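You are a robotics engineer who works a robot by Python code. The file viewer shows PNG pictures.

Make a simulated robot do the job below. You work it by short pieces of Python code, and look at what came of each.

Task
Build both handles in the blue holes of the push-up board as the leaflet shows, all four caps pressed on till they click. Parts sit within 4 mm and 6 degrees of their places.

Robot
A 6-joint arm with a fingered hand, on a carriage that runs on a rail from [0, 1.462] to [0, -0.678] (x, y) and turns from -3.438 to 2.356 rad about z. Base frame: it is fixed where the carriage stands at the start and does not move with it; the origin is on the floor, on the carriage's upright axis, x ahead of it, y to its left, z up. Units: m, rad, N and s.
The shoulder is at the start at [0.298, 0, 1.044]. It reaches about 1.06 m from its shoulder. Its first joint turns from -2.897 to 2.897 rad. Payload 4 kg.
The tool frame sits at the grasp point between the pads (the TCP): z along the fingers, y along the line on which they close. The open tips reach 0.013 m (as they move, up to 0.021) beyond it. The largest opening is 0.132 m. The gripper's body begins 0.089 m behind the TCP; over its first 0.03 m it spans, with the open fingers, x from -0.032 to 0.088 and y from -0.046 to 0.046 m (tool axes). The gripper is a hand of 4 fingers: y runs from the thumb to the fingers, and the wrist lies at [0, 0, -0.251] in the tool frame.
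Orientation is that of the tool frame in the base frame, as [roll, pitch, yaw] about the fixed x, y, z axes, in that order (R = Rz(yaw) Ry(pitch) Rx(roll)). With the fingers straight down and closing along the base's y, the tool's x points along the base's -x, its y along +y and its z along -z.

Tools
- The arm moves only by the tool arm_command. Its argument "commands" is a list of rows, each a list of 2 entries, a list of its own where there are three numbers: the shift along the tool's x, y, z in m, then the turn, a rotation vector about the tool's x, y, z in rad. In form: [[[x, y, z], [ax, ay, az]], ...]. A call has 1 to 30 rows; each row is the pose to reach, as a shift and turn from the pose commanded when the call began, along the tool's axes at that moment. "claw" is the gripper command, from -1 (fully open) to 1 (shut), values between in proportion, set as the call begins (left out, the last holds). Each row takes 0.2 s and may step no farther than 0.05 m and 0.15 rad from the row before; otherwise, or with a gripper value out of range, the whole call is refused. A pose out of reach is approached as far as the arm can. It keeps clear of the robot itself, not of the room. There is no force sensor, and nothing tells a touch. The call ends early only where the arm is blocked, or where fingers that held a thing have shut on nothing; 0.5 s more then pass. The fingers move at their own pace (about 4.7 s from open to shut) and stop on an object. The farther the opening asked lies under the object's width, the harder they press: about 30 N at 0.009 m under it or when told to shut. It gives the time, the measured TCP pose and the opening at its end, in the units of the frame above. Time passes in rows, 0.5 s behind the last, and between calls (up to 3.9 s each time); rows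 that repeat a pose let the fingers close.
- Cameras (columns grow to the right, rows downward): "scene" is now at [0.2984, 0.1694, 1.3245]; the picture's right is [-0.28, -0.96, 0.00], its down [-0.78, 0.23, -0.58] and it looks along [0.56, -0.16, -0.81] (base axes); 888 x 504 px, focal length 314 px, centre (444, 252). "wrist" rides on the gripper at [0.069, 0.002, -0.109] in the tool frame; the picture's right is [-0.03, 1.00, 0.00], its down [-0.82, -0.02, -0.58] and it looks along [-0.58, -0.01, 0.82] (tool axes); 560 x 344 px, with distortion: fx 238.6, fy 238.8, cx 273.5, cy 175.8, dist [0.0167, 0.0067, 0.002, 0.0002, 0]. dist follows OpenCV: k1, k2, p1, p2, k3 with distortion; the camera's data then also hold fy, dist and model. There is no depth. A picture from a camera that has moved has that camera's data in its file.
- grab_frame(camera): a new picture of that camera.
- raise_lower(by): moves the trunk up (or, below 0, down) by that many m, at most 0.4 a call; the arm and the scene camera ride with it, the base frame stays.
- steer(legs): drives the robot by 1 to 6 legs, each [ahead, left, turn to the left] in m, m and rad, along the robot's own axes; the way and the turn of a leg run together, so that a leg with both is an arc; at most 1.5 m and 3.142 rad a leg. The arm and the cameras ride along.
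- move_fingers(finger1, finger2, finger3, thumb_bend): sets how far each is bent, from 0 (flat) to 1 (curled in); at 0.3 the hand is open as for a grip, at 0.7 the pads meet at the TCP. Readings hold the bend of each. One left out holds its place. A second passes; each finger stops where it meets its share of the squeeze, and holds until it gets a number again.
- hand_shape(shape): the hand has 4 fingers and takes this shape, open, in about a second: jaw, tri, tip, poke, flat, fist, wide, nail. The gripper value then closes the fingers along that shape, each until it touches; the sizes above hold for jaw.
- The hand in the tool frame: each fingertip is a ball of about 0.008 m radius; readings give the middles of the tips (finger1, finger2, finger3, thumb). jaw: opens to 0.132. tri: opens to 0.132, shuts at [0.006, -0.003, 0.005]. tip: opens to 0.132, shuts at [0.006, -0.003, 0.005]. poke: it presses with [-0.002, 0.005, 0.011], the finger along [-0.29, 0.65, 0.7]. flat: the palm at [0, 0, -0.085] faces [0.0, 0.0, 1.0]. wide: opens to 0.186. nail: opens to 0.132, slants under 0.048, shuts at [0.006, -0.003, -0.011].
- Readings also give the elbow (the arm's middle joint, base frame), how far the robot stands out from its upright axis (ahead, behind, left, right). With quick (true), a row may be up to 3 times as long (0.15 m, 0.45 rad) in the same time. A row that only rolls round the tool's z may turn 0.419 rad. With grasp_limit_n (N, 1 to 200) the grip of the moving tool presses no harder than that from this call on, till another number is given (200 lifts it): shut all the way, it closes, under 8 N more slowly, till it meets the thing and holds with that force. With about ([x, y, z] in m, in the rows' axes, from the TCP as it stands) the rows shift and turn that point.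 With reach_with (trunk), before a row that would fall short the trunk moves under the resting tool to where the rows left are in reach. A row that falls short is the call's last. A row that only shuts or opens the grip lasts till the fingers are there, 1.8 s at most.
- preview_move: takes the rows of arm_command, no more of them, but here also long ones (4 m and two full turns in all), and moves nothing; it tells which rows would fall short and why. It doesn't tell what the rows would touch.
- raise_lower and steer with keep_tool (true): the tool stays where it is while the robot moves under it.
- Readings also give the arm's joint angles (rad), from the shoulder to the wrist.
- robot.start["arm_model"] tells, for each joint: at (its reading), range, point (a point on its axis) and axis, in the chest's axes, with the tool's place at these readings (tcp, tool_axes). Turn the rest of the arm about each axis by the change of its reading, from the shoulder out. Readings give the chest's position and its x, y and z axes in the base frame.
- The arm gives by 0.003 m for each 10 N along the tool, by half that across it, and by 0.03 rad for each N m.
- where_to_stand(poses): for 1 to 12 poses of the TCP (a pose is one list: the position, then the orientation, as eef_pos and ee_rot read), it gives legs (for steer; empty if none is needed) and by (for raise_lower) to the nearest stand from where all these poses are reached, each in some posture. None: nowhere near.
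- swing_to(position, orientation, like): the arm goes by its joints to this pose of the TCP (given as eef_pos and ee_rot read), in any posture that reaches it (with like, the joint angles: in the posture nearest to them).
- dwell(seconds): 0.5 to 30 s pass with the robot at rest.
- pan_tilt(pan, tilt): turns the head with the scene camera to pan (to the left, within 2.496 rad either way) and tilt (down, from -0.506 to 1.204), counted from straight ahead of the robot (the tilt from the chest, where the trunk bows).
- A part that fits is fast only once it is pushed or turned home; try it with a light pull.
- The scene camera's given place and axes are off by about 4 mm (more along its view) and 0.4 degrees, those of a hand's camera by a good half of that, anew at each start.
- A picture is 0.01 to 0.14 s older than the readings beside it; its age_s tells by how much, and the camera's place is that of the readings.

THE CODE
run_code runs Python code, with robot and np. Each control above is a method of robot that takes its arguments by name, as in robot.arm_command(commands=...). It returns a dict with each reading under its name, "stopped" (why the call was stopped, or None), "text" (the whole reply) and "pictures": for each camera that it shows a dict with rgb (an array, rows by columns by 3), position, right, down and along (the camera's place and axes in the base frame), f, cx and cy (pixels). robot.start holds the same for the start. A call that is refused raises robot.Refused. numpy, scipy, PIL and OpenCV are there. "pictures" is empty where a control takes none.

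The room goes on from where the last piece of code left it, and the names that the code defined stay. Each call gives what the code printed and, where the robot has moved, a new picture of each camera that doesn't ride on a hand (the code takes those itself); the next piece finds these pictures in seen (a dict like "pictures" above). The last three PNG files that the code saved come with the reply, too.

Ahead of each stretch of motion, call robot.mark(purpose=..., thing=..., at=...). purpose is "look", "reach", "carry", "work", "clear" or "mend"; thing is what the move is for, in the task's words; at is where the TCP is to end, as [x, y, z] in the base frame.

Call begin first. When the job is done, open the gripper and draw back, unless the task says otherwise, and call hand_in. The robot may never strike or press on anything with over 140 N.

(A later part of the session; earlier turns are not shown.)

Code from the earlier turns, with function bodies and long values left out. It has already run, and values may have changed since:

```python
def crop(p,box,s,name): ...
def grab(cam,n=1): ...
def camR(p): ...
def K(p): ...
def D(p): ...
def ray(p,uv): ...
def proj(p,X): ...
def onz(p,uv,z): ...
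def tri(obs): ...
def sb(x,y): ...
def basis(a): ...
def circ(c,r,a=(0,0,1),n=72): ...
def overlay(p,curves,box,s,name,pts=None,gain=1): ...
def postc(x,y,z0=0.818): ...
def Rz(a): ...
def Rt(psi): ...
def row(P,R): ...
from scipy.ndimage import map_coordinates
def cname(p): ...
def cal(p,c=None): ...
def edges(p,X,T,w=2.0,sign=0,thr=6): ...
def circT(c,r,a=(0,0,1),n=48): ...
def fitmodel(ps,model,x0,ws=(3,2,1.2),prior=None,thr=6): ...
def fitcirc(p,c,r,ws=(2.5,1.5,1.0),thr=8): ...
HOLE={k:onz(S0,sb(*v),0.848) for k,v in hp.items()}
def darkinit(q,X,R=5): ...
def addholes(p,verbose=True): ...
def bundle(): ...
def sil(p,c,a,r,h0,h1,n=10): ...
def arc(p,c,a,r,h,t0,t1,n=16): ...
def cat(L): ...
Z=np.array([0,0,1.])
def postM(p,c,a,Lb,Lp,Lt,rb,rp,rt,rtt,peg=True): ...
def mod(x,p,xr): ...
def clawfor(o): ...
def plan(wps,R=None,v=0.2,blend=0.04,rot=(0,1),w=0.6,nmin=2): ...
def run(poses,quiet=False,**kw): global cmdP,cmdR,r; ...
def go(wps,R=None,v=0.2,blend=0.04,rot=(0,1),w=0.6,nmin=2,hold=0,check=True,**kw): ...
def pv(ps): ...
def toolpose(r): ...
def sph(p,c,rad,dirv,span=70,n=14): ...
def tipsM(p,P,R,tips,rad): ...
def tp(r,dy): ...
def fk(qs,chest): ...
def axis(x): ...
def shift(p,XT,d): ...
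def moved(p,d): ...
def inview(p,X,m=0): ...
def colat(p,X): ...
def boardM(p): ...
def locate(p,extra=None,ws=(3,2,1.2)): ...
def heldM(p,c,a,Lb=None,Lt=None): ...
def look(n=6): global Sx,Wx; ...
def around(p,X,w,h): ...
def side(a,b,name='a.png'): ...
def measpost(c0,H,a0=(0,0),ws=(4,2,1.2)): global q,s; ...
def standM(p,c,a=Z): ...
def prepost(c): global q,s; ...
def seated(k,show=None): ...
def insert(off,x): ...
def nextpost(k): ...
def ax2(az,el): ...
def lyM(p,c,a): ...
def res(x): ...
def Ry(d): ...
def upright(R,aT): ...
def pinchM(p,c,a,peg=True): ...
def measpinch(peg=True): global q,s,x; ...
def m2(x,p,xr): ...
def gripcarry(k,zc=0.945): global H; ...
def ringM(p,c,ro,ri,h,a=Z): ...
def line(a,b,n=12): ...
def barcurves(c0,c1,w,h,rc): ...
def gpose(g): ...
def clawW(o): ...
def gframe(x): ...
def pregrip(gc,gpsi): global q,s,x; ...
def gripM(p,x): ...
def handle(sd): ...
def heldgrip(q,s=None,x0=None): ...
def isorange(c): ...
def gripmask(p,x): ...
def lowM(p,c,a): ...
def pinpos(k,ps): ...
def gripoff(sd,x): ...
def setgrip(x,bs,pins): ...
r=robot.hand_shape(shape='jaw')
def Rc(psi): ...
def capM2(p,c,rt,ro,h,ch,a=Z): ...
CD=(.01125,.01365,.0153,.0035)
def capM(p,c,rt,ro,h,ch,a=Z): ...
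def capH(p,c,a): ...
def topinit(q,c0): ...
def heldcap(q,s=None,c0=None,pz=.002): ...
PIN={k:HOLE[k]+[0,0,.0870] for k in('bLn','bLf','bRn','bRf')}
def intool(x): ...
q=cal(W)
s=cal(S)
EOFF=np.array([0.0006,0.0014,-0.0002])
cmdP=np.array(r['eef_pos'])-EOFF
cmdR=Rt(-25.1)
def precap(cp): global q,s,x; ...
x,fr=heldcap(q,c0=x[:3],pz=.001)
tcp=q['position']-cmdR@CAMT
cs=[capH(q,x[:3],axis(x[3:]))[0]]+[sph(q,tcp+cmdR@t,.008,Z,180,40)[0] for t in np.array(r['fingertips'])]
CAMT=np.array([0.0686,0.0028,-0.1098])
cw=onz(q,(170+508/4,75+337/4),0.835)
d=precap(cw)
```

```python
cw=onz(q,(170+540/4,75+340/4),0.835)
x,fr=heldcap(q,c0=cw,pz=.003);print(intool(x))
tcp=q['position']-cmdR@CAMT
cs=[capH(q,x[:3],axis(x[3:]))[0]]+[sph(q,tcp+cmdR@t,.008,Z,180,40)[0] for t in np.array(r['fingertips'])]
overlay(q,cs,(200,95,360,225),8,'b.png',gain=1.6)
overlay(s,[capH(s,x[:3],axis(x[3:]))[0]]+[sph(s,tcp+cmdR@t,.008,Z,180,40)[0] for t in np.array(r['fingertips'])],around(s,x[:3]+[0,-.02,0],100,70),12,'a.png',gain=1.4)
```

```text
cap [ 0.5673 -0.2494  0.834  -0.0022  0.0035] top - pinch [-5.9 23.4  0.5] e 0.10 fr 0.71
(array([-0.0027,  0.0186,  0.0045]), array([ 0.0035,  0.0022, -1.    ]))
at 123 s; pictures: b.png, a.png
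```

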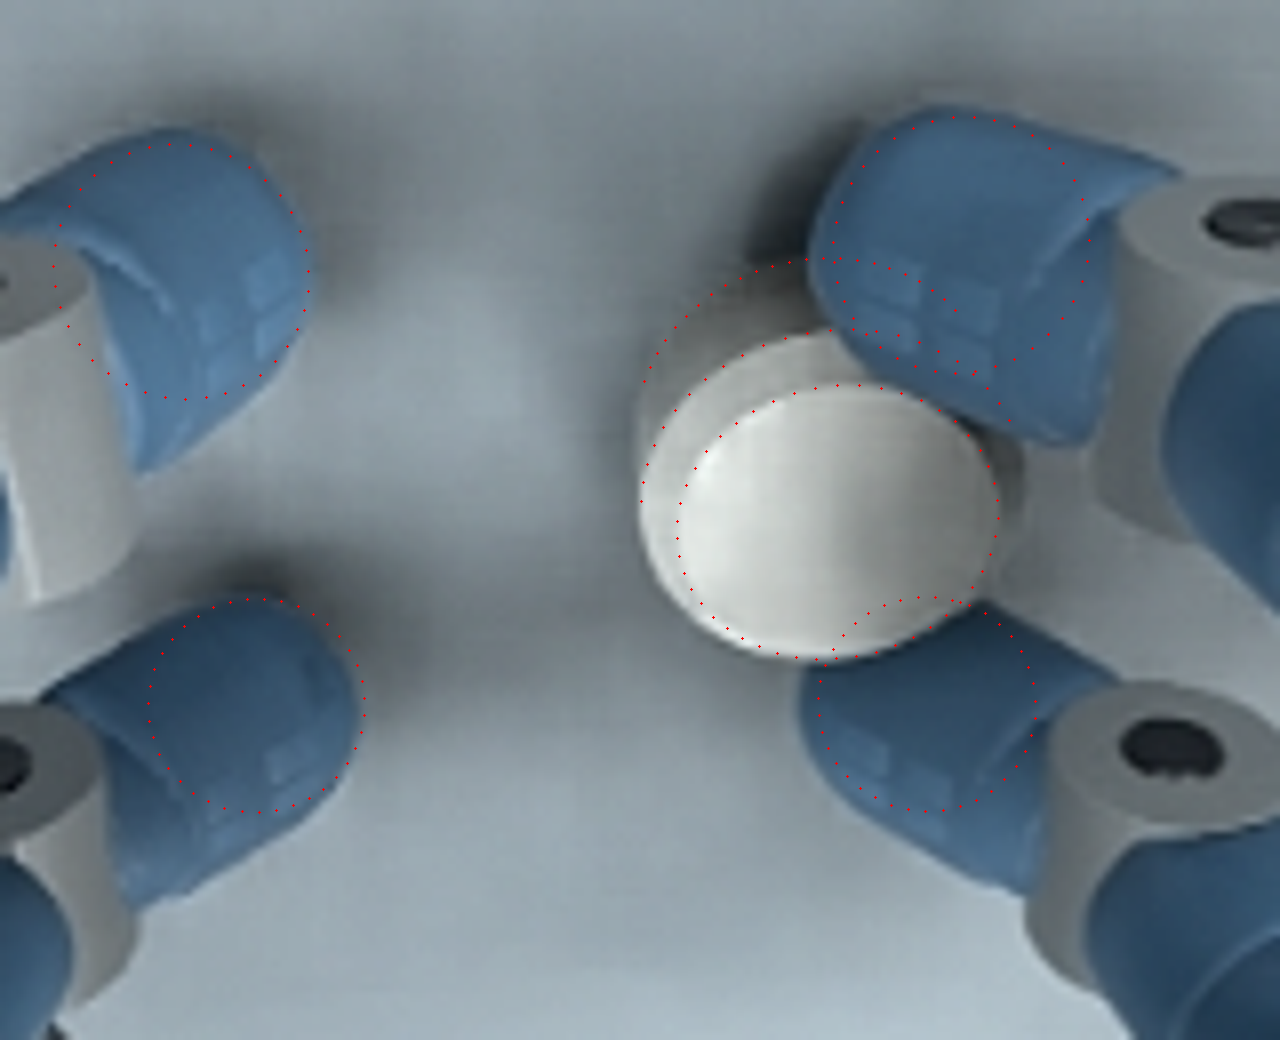

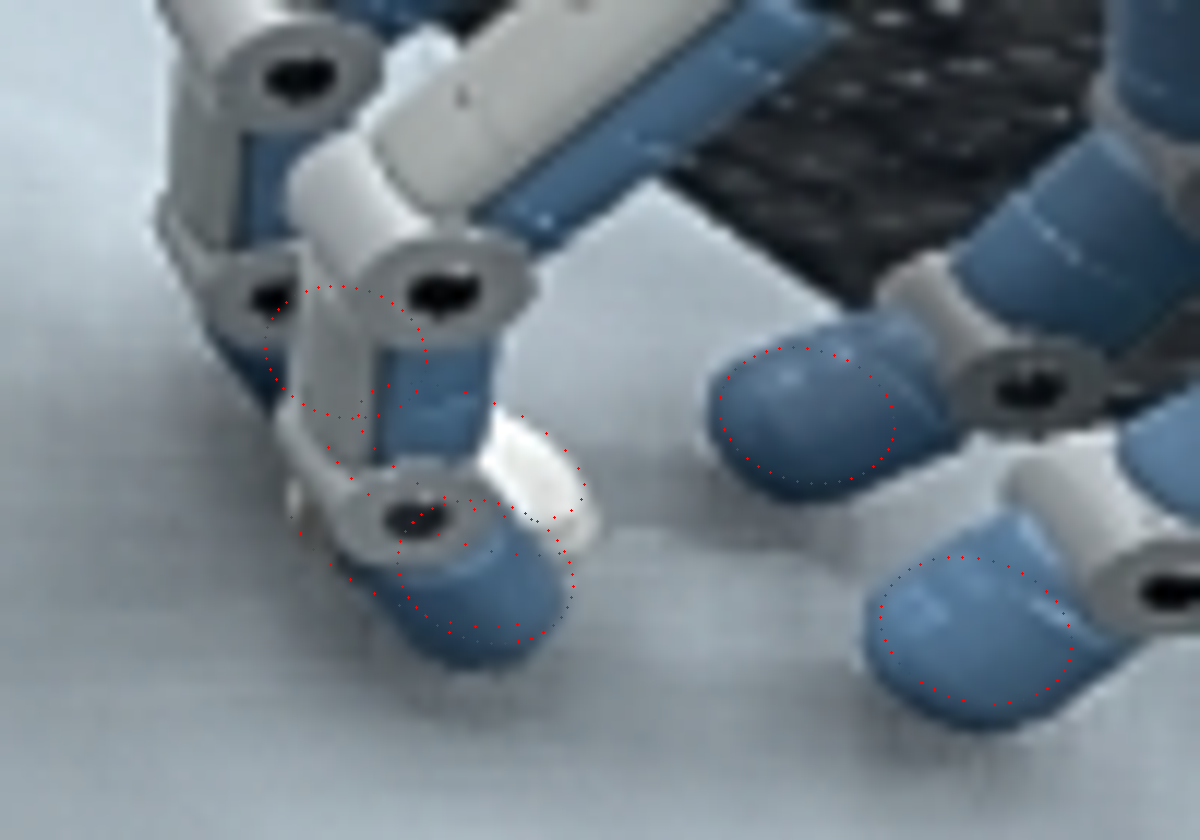

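```python
ey=cmdR[:,1];cw=x[:3].copy()
go([cmdP+ey*0.004+[0,0,-0.0022],cmdP+ey*0.019+[0,0,-0.0022]],v=0.025,blend=0.002);print(r['fingertips'])
d=precap(cw);print(cmdR.T@d)
```

```text
t 124.5 n 6 cmd [ 0.5667 -0.2489  0.8341] err mm [0.2 3.  0.6] rot mrad [ 2.8 -0.2 -0.5] open 0.0311 stopped None
[[0.0187, 0.0237, 0.0045], [-0.0182, 0.025, 0.0053], [-0.0174, -0.0241, 0.0049], [0.0178, -0.0244, 0.0044]]
[ 0.5634 -0.2402  0.835 ] cap top - tcp [-1.5  6.  -1. ] e 0.09 fr 0.11 tcp-cmd [-1.8  2.7  1.9]
[0.0039 0.0048 0.001 ]
at 125 s; pictures: scene, a.png
```

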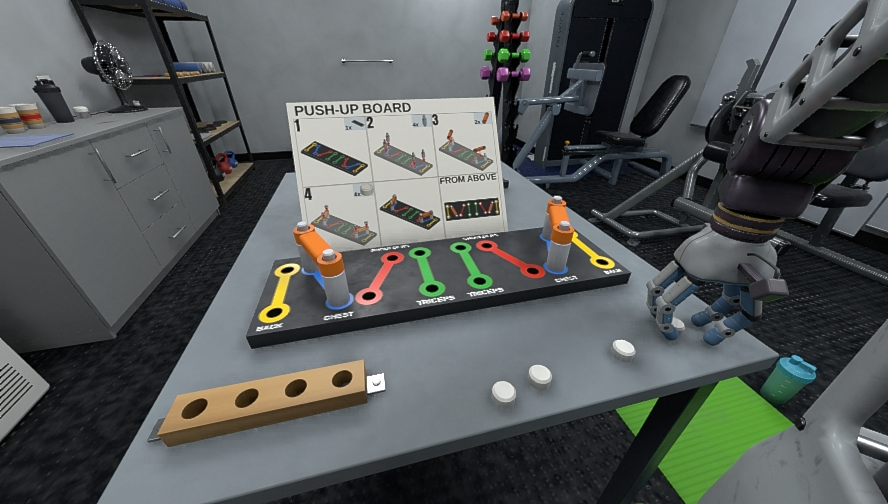

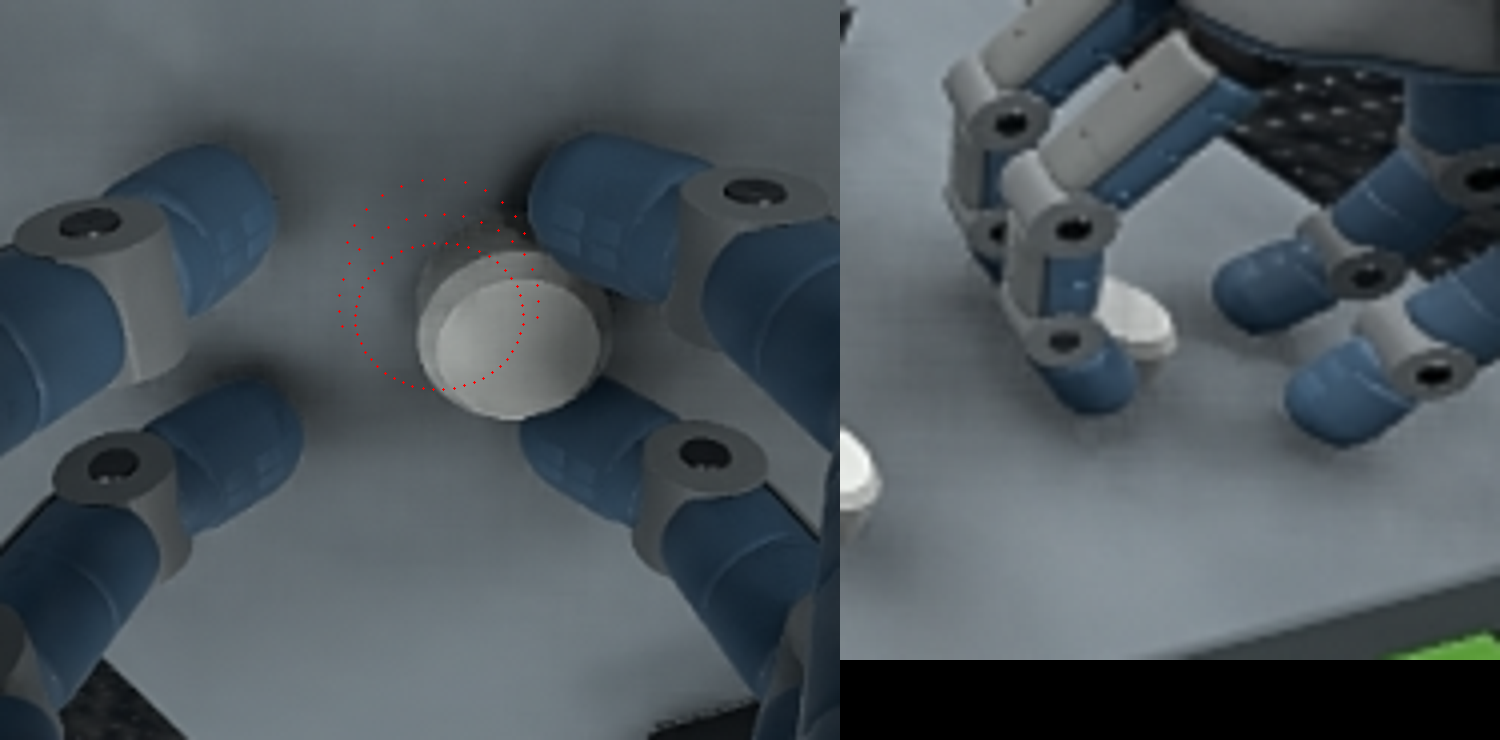

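```python
run([(cmdP,cmdR)],claw=1,grasp_limit_n=15);print(r['fingertips'],r['bend'])
S,W=look();q=cal(W);s=cal(S);tcp=q['position']-cmdR@CAMT
x,fr=heldcap(q,c0=tcp+[0,0,0.0],pz=.002);print(intool(x))
side(overlay(q,[capH(q,x[:3],axis(x[3:]))[0]],(200,90,340,230),6,None,gain=1.4),overlay(s,[],around(s,x[:3],110,110),6,None))
```

```text
t 126.9 n 1 cmd [ 0.5667 -0.2489  0.8341] err mm [-0.   3.4  0.7] rot mrad [ 2.8 -0.2 -0.5] open 0.0 stopped None
[[0.0184, 0.0058, 0.0035], [-0.018, 0.0032, 0.0032], [-0.018, -0.0031, 0.005], [0.0207, -0.0014, 0.0041]] [0.72, 0.72, 0.72, 0.7]
cap [ 0.5669 -0.2495  0.8333 -0.0368 -0.0202] top - pinch [-14.    5.9   4.8] e 0.11 fr 0.51
(array([-0.0028, -0.0006,  0.0002]), array([ 0.0248, -0.0339, -0.9991]))
at 127 s; pictures: scene, a.png
```

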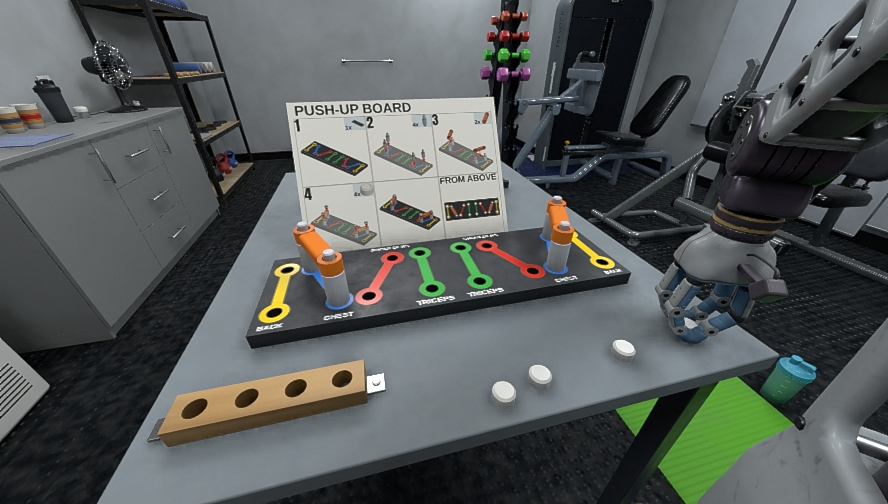

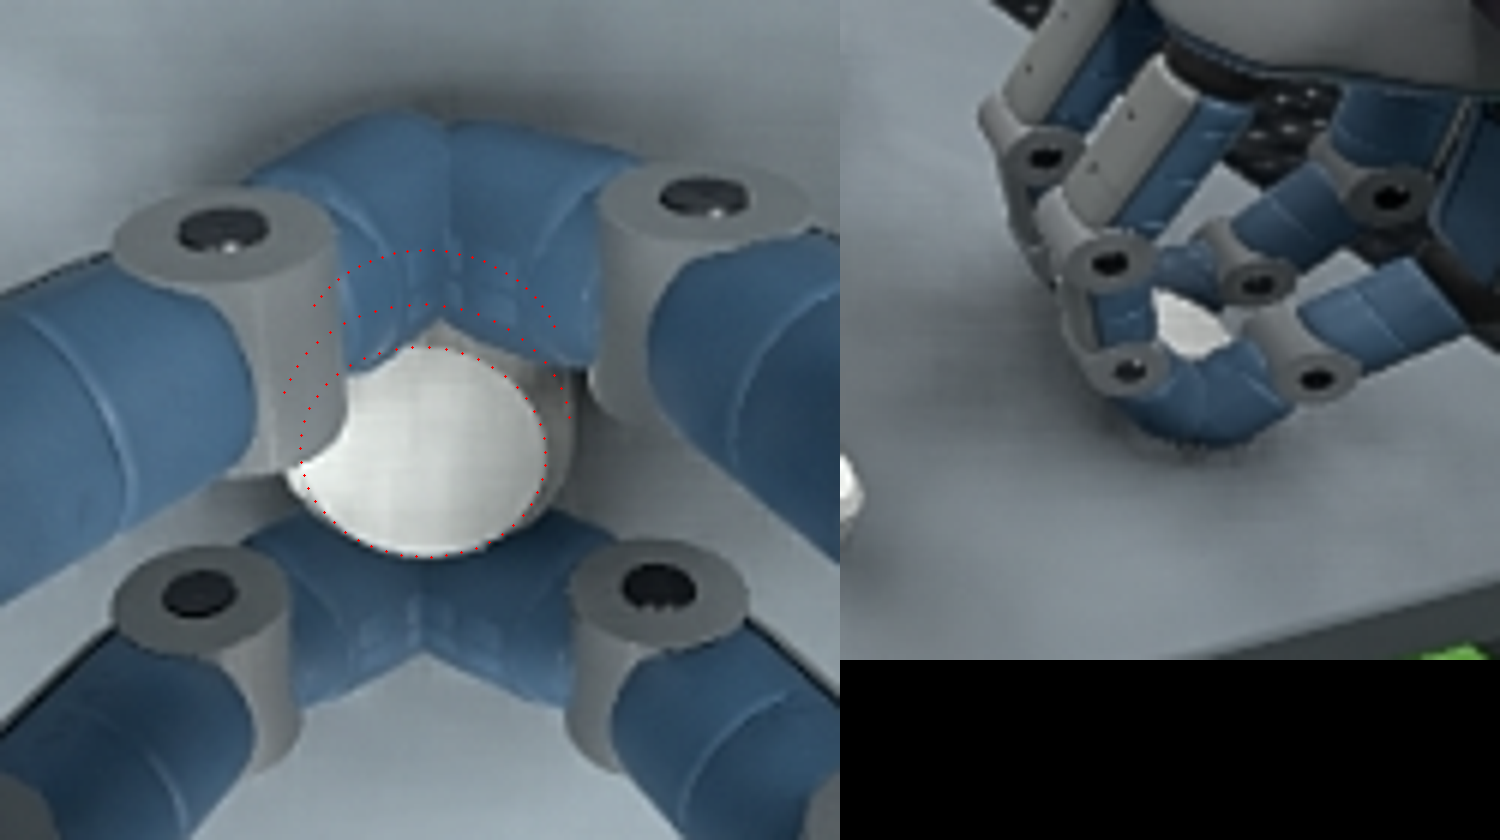

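```python
cmdP=cmdP+[-0.0012,0.0018,0.0006]
cT,aT=intool(x);k='bRf'
robot.mark(purpose='carry',thing='cap',at=list(PIN[k]+[0,0,.003]))
go([cmdP+[0,0,0.02]],v=0.05);print(r['fingertips'])
S,W=look();q=cal(W);s=cal(S);tcp=q['position']-cmdR@CAMT
x,fr=heldcap(q,c0=tcp+cmdR@cT,pz=.002);print(intool(x))
side(overlay(q,[capH(q,x[:3],axis(x[3:]))[0]],(200,90,340,230),6,None,gain=1.4),overlay(s,[],around(s,x[:3],110,110),6,None))
```

```text
t 128.2 n 4 cmd [ 0.5655 -0.2471  0.8547] err mm [ 1.   0.5 -1.1] rot mrad [ 2.8 -0.2 -0.5] open 0.0 stopped None
[[0.0181, 0.0054, 0.005], [-0.0182, 0.0026, 0.0037], [-0.0181, -0.0038, 0.0056], [0.0207, -0.0014, 0.0041]]
cap [ 0.568  -0.2493  0.853  -0.0607 -0.0428] top - pinch [-14.5   4.7   4.3] e 0.11 fr 0.49
(array([-0.0029, -0.0019,  0.0007]), array([ 0.0367, -0.0643, -0.9973]))
at 128 s; pictures: scene, a.png
```

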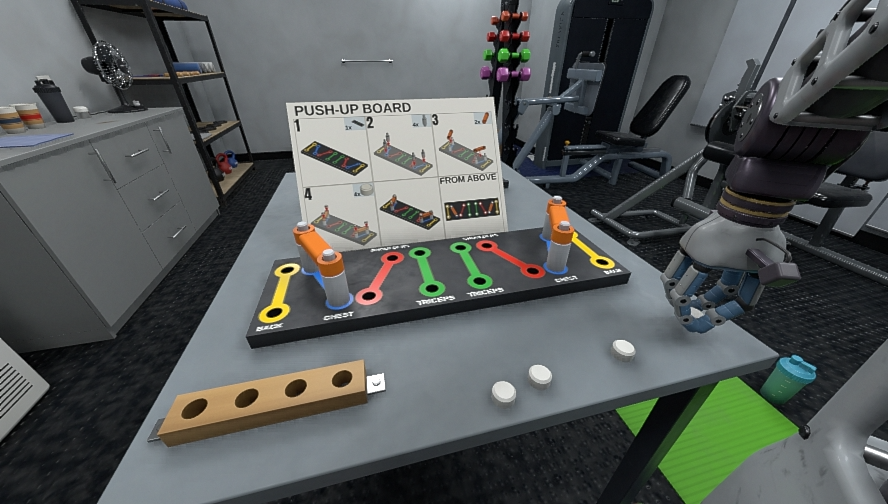

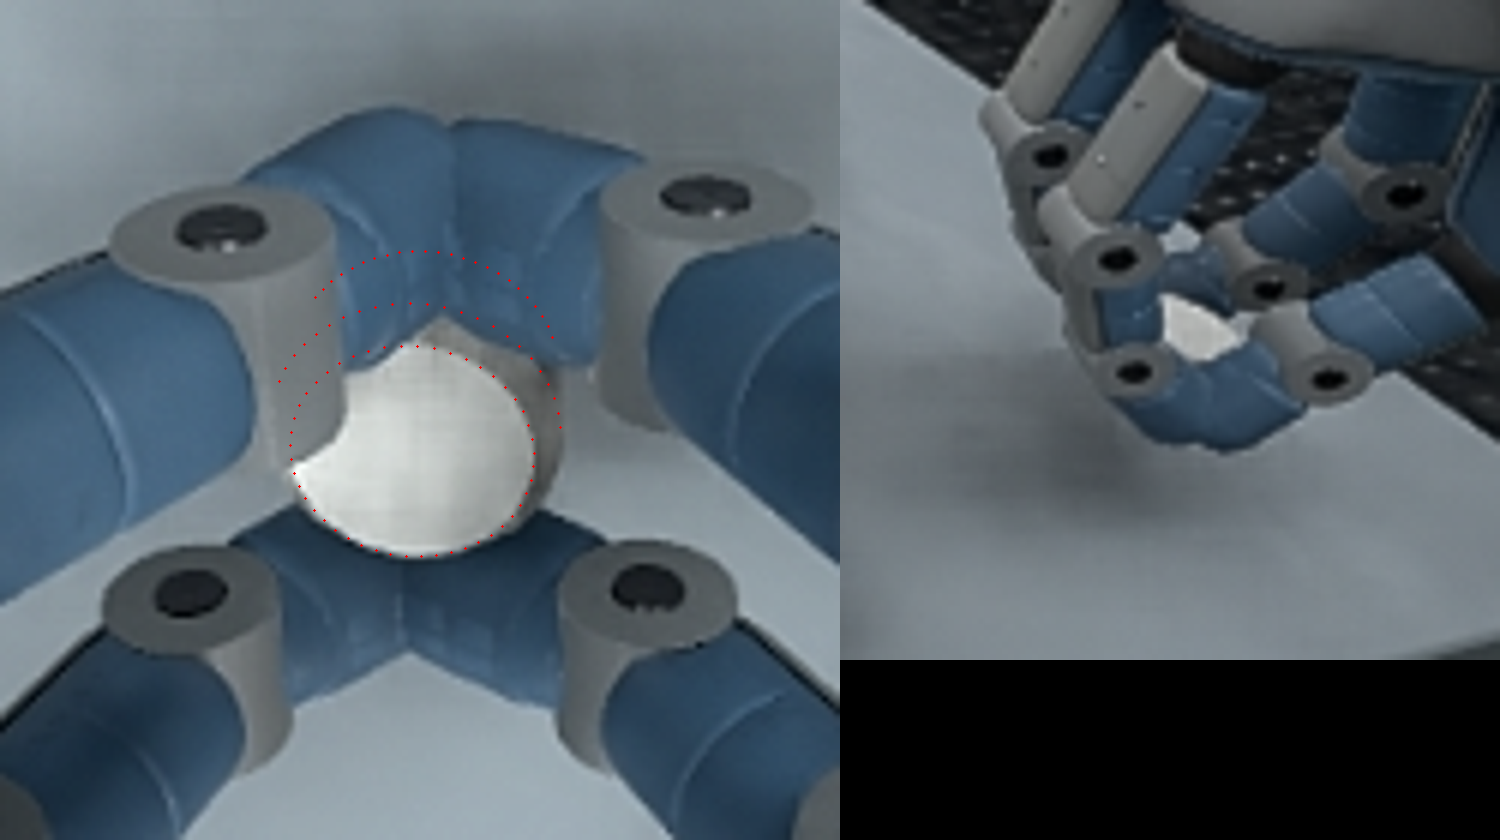

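```python
def capT(p,c,a):
    rt,ro,h,ch=CD
    if cname(p)=='wrist': return cat([circT(c,rt,a,60),arc(p,c,a,ro,-ch,50,135,16),arc(p,c,a,ro,-ch,-135,-80,10)])
    return cat([circT(c,rt,a,24)])
def iswhite(p,X,T,off=1.5):
    uv=proj(p,X);t=proj(p,X+1e-4*T)-uv;t/=np.linalg.norm(t,axis=1)[:,None];n=np.c_[t[:,1],-t[:,0]]
    f=lambda u:np.stack([map_coordinates(p['f32'][...,k],[u[:,1]-.5,u[:,0]-.5],order=1) for k in range(3)],-1)
    return f(uv+off*n),f(uv-off*n)
capH=capT
S,W=look();q=cal(W);s=cal(S);tcp=q['position']-cmdR@CAMT
x,fr=heldcap(q,c0=tcp+cmdR@cT,pz=.002);print(intool(x))
side(overlay(q,[capH(q,x[:3],axis(x[3:]))[0]],(200,90,340,230),6,None,gain=1.4),overlay(s,[capH(s,x[:3],axis(x[3:]))[0]],around(s,x[:3],70,70),10,None))
```

```text
cap [ 0.5672 -0.249   0.8542 -0.0778 -0.0845] top - pinch [-15.3   5.    5.5] e 0.10 fr 0.69
(array([-0.002 , -0.002 , -0.0005]), array([ 0.0344, -0.1088, -0.9935]))
at 128 s; pictures: a.png
```

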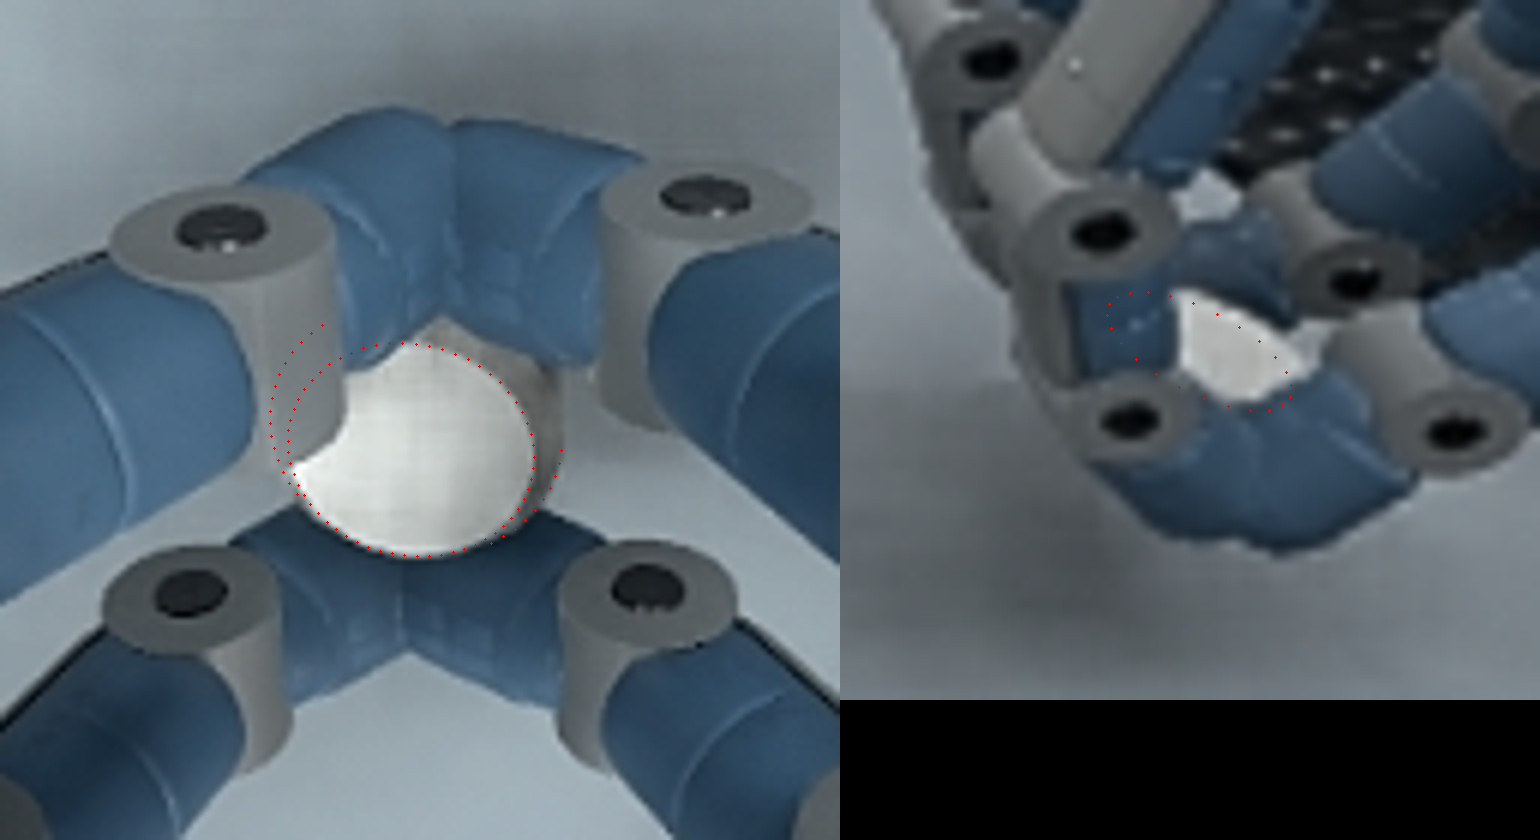

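```python
CAMT=np.array([0.069,0.003,-0.1098]);CD=(.0111,.01355,.015,.0033)
def heldcap4(q,cT0):
    tcp=q['position']-cmdR@CAMT;c0=topinit(q,tcp+cmdR@cT0);t0=cmdR.T@(c0-tcp)
    dv=t0-CAMT;t0=t0-dv*(t0[0]/dv[0])
    def un(x):
        a=np.array([x[3],x[4],-1.]);return tcp+cmdR@x[:3],cmdR@a/np.linalg.norm(a)
    x,e,fr,M=fitmodel([q],lambda x,p,xr:capT(p,*un(x)),np.r_[t0,0,0],ws=(2,1.5,1.2),prior=[.0003,.005,.005,.03,.1],thr=2.5)
    c,a=un(x);print('cap in tool',x,'world',c,a,'e %.2f fr %.2f'%(e,fr));return c,a,x[:3],cmdR.T@a,fr
c,a,cT,aT,fr=heldcap4(q,np.array([0,-.002,-.002]))
Rk=upright(cmdR,aT*[0.5,0.8,1]/np.linalg.norm(aT*[0.5,0.8,1]))
T=PIN[k]+[0,0,.010]-Rk@(cT-aT*.015)
go([(cmdP[0]+0.04,cmdP[1]+0.005,0.985),(T[0],T[1],0.99),T],Rk,v=0.15,blend=0.06);print(r['fingertips'])
S,W=look();q=locate(W);s=cal(S);c,a,cT,aT,fr=heldcap4(q,cT)
def ringTop(p,k): return cat([circT(HOLE[k]+[0,0,.0748],.0161),arc(p,HOLE[k]+[0,0,.0748],Z,.008,0,-80,80,12),circT(PIN[k],.0065,n=24)])
overlay(q,[capT(q,c,a)[0],ringTop(q,k)[0],boardM(q)[0]],(0,0,560,344),2.5,'a.png',gain=1.2)
overlay(s,[capT(s,c,a)[0],ringTop(s,k)[0]],around(s,c,80,80),10,'b.png');print('bottom-pin',(c-a*.015-PIN[k])*1e3)
```

```text
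cap in tool [-0.0001 -0.0017 -0.0029  0.0133 -0.0942] world [ 0.5658 -0.2484  0.8566] [-0.0517 -0.0793  0.9955] e 0.11 fr 0.66
t 131.7 n 15 cmd [ 0.8248 -0.176   0.9548] err mm [ 0.1 -1.7  0. ] rot mrad [-0.6 -0.4 -1.3] open 0.0 stopped None
[[0.0187, 0.0087, 0.0057], [-0.0182, 0.0026, 0.0037], [-0.0179, -0.0052, 0.0045], [0.0195, -0.001, 0.0034]]
locate [-0.3 -0.  -1.7 -2.8  0.2 -1.3] n 125 e 0.19 fr 0.74
cap in tool [ 0.0036 -0.002  -0.0083 -0.043  -0.1046] world [ 0.8223 -0.176   0.9643] [ 0.0324 -0.0472  0.9984] e 0.18 fr 0.62
bottom-pin [-2.6816  1.9134 16.5172]
at 132 s; pictures: scene, a.png, b.png
```

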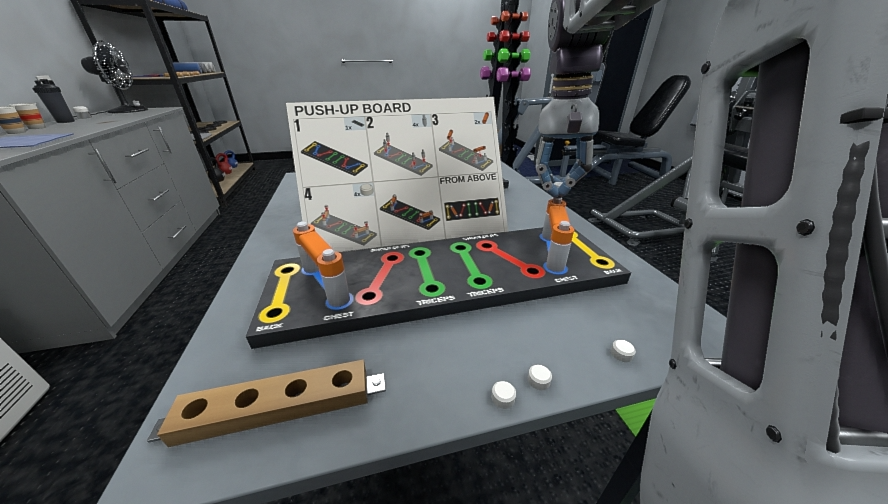

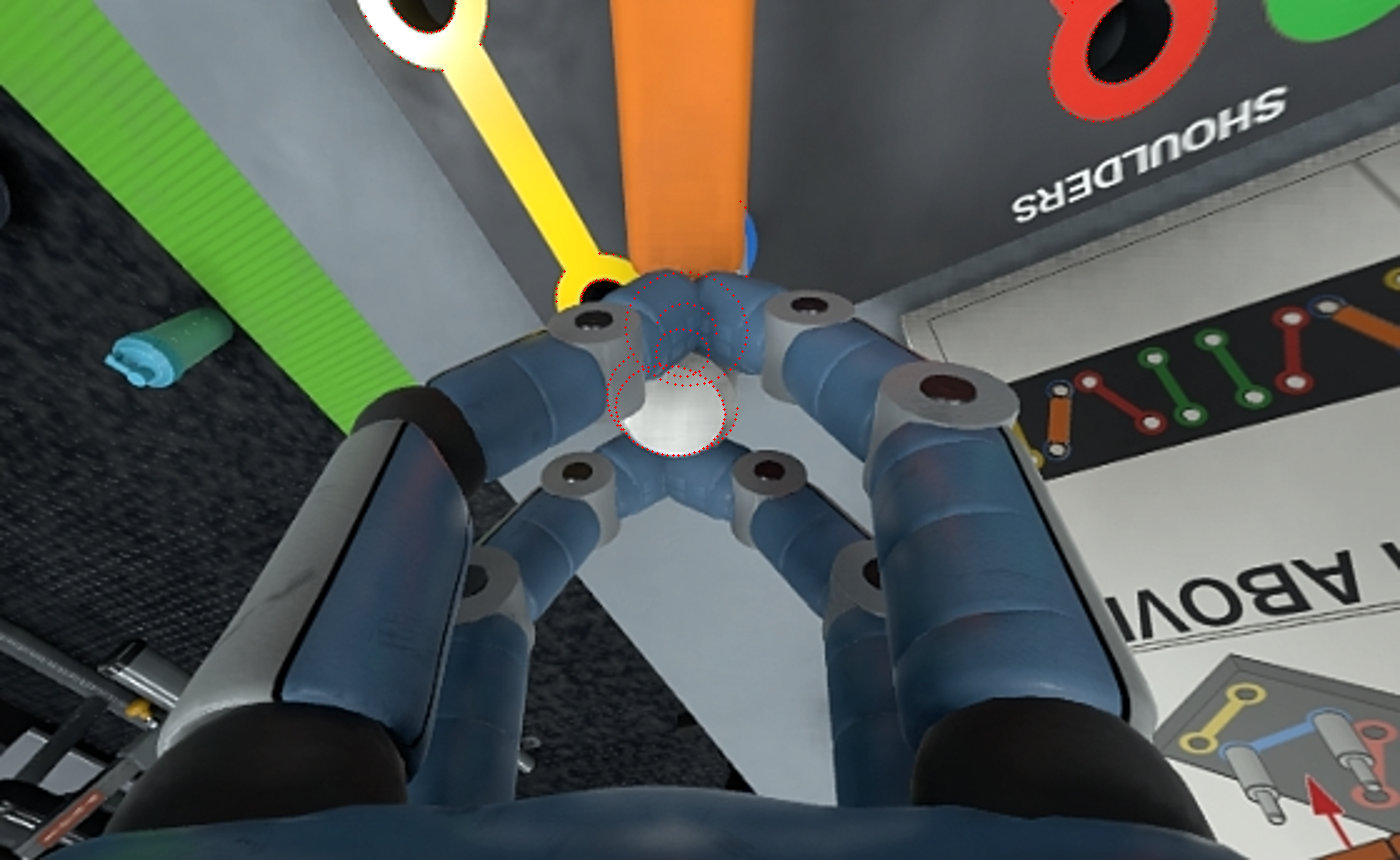

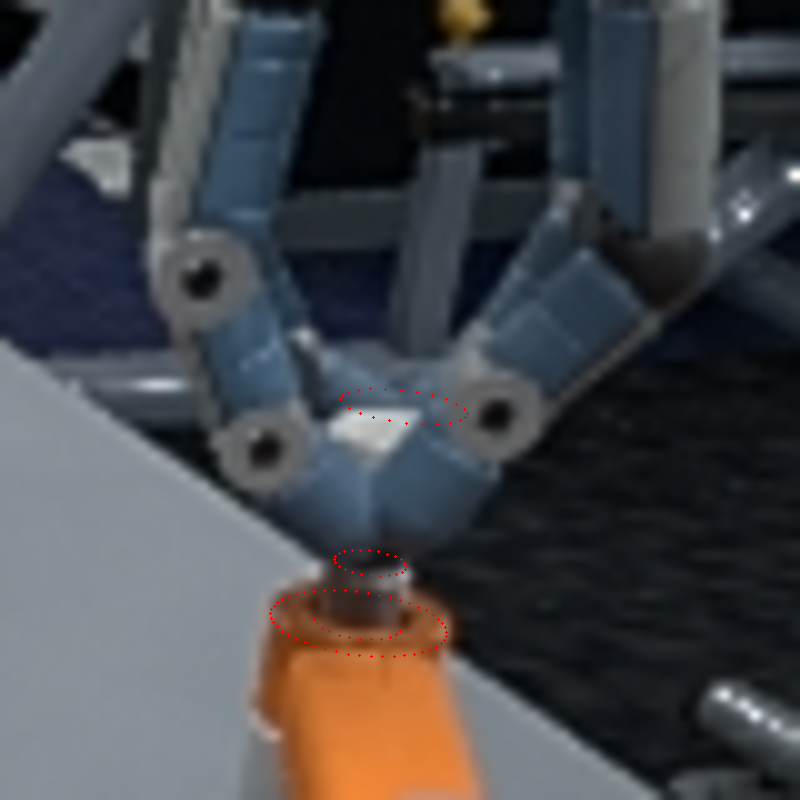

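```python
def heldcap4(q,cT0,show=True):
    tcp=q['position']-cmdR@CAMT;c0=topinit(q,tcp+cmdR@cT0);t0=cmdR.T@(c0-tcp)
    dv=t0-CAMT;t0=t0-dv*(t0[0]/dv[0])
    def un(x):
        a=np.array([x[3],x[4],-1.]);return tcp+cmdR@x[:3],cmdR@a/np.linalg.norm(a)
    x,e,fr,M=fitmodel([q],lambda x,p,xr:capT(p,*un(x)),np.r_[t0,0,0],ws=(2,1.5,1.2),prior=[.00003,.005,.005,.01,.1],thr=2.5)
    c,a=un(x);print('cap in tool',x,'world',c,a,'e %.2f fr %.2f'%(e,fr));return c,a,x[:3],cmdR.T@a,fr
c,a,cT,aT,fr=heldcap4(q,np.array([0,-.002,-.003]));print('bottom-pin',(c-a*.015-PIN[k])*1e3)
def barM(p,sd,dl=0,w=.0148):
    a,b=HOLE['b'+sd+'n'],HOLE['b'+sd+'f'];u=(b-a)/np.linalg.norm(b-a);v=np.cross(Z,u)
    return cat([line(a+u*.03+v*(dl+sg*w)+Z*.069,a+u*.088+v*(dl+sg*w)+Z*.069,15) for sg in(1,-1)])
xb,e,fr,M=fitmodel([q],lambda x,p,xr:barM(p,'R',*x),[0,.0148],ws=(4,2,1.2));print('bar',xb,e,fr)
side(overlay(q,[capT(q,c,a)[0],barM(q,'R',*xb)[0]],(200,70,340,210),6,None,gain=1.4),overlay(s,[capT(s,c,a)[0]],around(s,c,70,70),10,None))
```

```text
cap in tool [ 0.     -0.0016 -0.003   0.0187 -0.0833] world [ 0.8255 -0.1776  0.9589] [-0.0143 -0.002   0.9999] e 0.12 fr 0.67
bottom-pin [ 1.2171 -0.363  11.1336]
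bar [0.0003 0.0148] 0.16348218923162944 0.7
at 132 s; pictures: a.png
```

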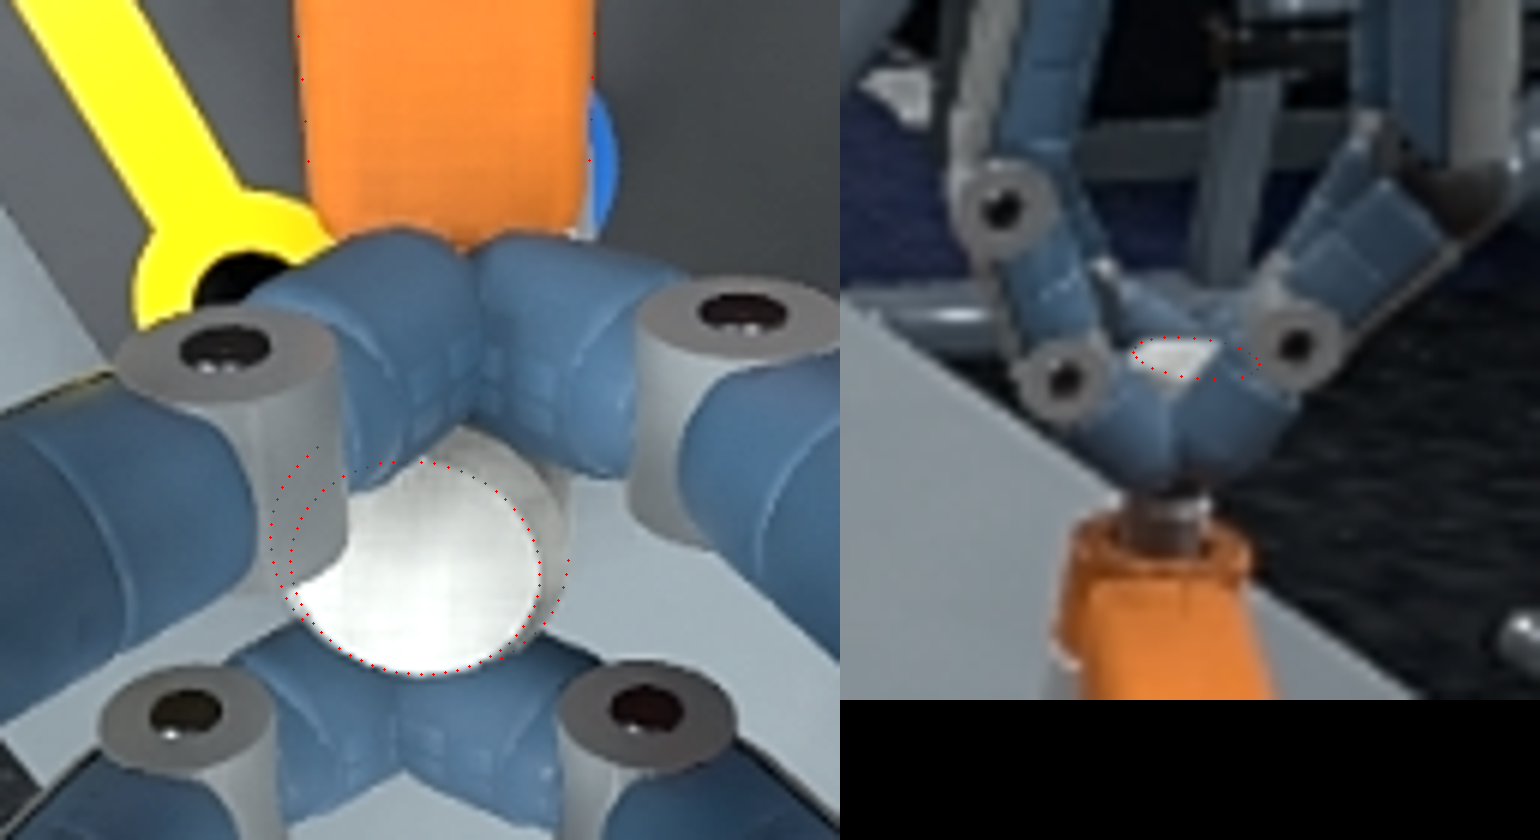

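```python
def showcap(name='a.png'):
    side(overlay(q,[capT(q,c,a)[0]],(200,70,340,210),6,None,gain=1.3),overlay(s,[],around(s,c,70,70),10,None),name)
def meascap():
    global q,s,c,a,cT,aT
    S,W=look();q=locate(W);s=cal(S);c,a,cT,aT,fr=heldcap4(q,cT);off=c-a*.015-PIN[k];print('bottom-pin',np.round(off*1e3,1));showcap();return off
T=cmdP+[-0.0008,0.0004,0]
go([T-[0,0,.007],T-[0,0,.0195]],v=0.02,blend=0.003);print(r['fingertips'])
off=meascap()
```

```text
t 133.7 n 8 cmd [ 0.824  -0.1756  0.9353] err mm [1.4 0.5 1.5] rot mrad [-0.6 -0.4 -1.3] open 0.0 stopped None
[[0.0179, 0.0056, 0.0048], [-0.0182, 0.0026, 0.0037], [-0.0179, -0.0052, 0.0045], [0.0195, -0.001, 0.0034]]
locate [-0.1  0.1  0.  -2.3  0.2  0.1] n 119 e 0.16 fr 0.66
cap in tool [ 0.     -0.0023 -0.0039  0.0034 -0.1118] world [ 0.8244 -0.1774  0.9414] [-0.0124 -0.0341  0.9993] e 0.10 fr 0.65
bottom-pin [ 0.1  0.4 -6.4]
at 134 s; pictures: scene, a.png
```

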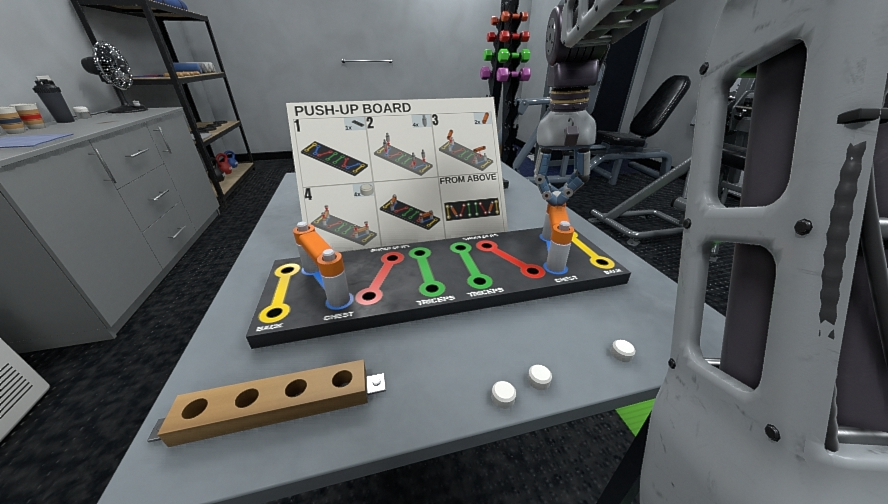

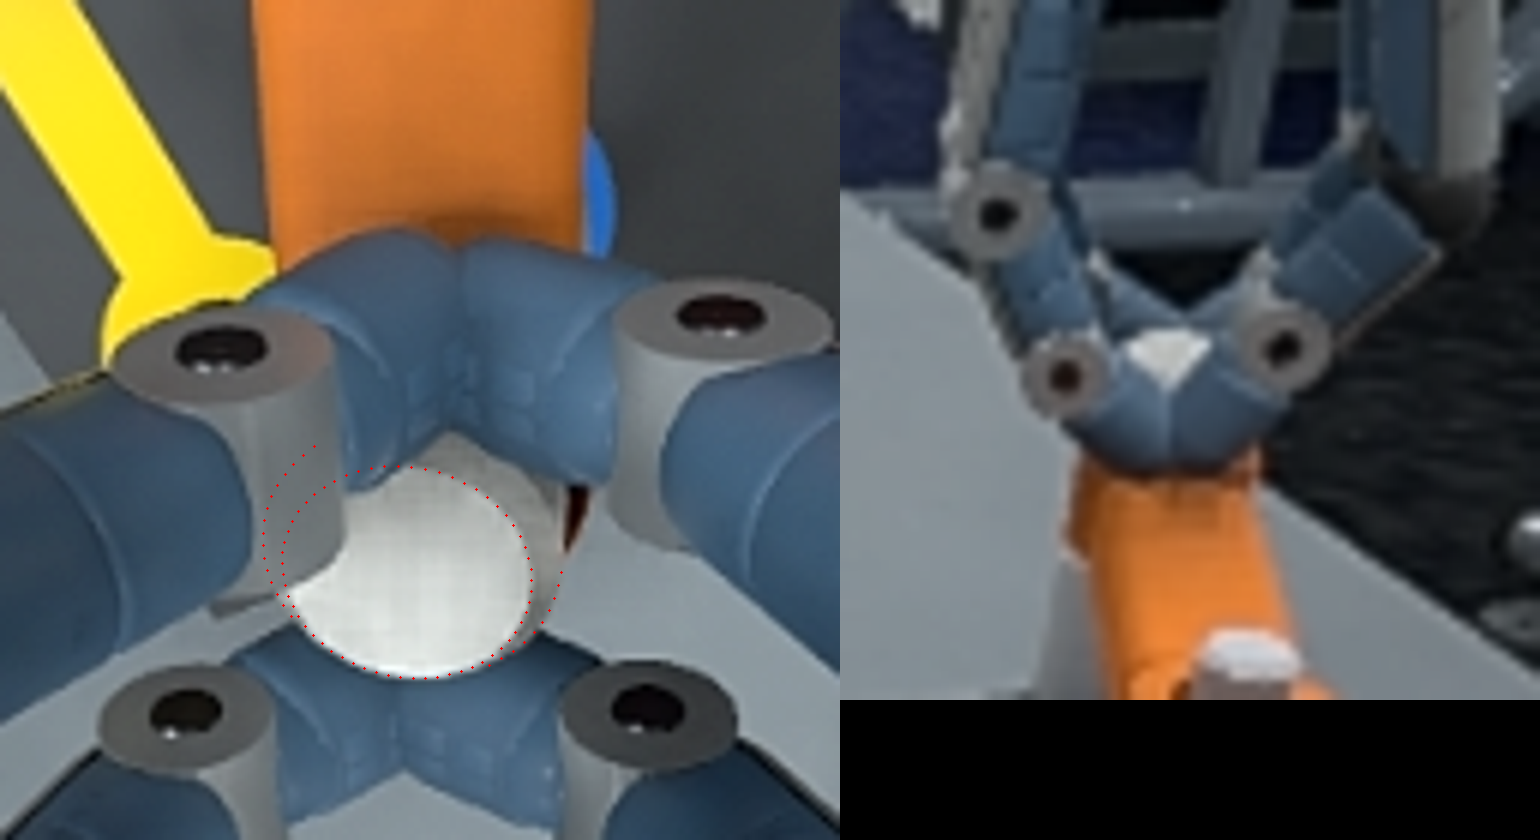

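```python
def capon(k,z0,label=''):
    global q,s
    S,W=look();q=locate(W);s=cal(S);c0=topinit(q,np.r_[PIN[k][:2],z0])
    dv=c0-q['position'];t=((PIN[k]-q['position'])[:2]@dv[:2])/(dv[:2]@dv[:2]);c0=q['position']+dv*t
    x,e,fr,M=fitmodel([q,s],lambda x,p,xr:capM(p,x[:3],*CD,axis(x[3:])),np.r_[c0,0,0],ws=(2,1.2),prior=[.0005,.0005,.01,.05,.05],thr=3)
    print(label,k,'top',x[:3],'off',np.round((x[:3]-PIN[k])*1e3,1),'tilt',x[3:],'e %.2f fr %.2f'%(e,fr),'tcp-cmd',np.round((q['position']-cmdR@CAMT-cmdP)*1e3,1))
    return x,(overlay(q,[capM(q,x[:3],*CD,axis(x[3:]))[0]],around(q,x[:3]-[0,0,.01],140,140),6,None,gain=1.3),overlay(s,[],around(s,x[:3],70,70),10,None))
robot.mark(purpose='work',thing='cap',at=list(PIN[k]+[0,0,.015]-Rt(-25)@[-.018,0,0]))
run([(cmdP,cmdR)],claw=clawfor(0.02));print(r['fingertips'])
xc,im=capon(k,0.941,'released');side(*im,'a.png')
Rk=Rt(-25);Pp=np.r_[PIN[k][:2]+[0.0003,0],xc[2]+0.013+0.005]-Rk@[-.018,0,0]
go([(cmdP[0],cmdP[1],Pp[2]),Pp],Rk,v=0.06,blend=0.01,rot=(0.3,1))
run([(cmdP,cmdR)],claw=clawfor(0.0));print(r['fingertips'])
xc,im=capon(k,0.941,'before');side(*im,'b.png')
```

```text
t 135.0 n 1 cmd [ 0.824  -0.1756  0.9353] err mm [ 1.8 -0.5  2.5] rot mrad [ 2.6 -5.2 -1.3] open 0.0221 stopped None
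[[0.0175, 0.0192, 0.0035], [-0.0183, 0.0193, 0.0041], [-0.018, -0.0188, 0.005], [0.0175, -0.0188, 0.0065]]
locate [ 0.5  1.2  0.2 -7.7 -0.3 -0.4] n 129 e 0.17 fr 0.67
released bRf top [ 0.8277 -0.1705  0.9397] off [3.2 6.7 6.9] tilt [-0.1923  0.016 ] e 0.32 fr 0.34 tcp-cmd [0.9 0.5 3. ]
t 136.6 n 5 cmd [ 0.8085 -0.1696  0.9577] err mm [-0.3  0.7 -1.4] rot mrad [ 2.7  2.  -3.3] open 0.0194 stopped None
t 137.9 n 1 cmd [ 0.8085 -0.1696  0.9577] err mm [-0.1  0.7 -1.3] rot mrad [ 2.7  2.  -3.3] open 0.0 stopped None
[[0.0176, 0.0065, 0.0061], [-0.0186, 0.0048, 0.0058], [-0.0183, -0.0067, 0.006], [0.0169, -0.0064, 0.0059]]
locate [ 0.6 -0.1 -0.6 -0.4 -0.2  0.8] n 244 e 0.19 fr 0.76
before bRf top [ 0.8236 -0.1792  0.9301] off [-0.9 -1.9 -2.6] tilt [ 0.1127 -0.0451] e 0.44 fr 0.30 tcp-cmd [ 1.1 -0.4 -0.5]
at 138 s; pictures: scene, a.png, b.png
```

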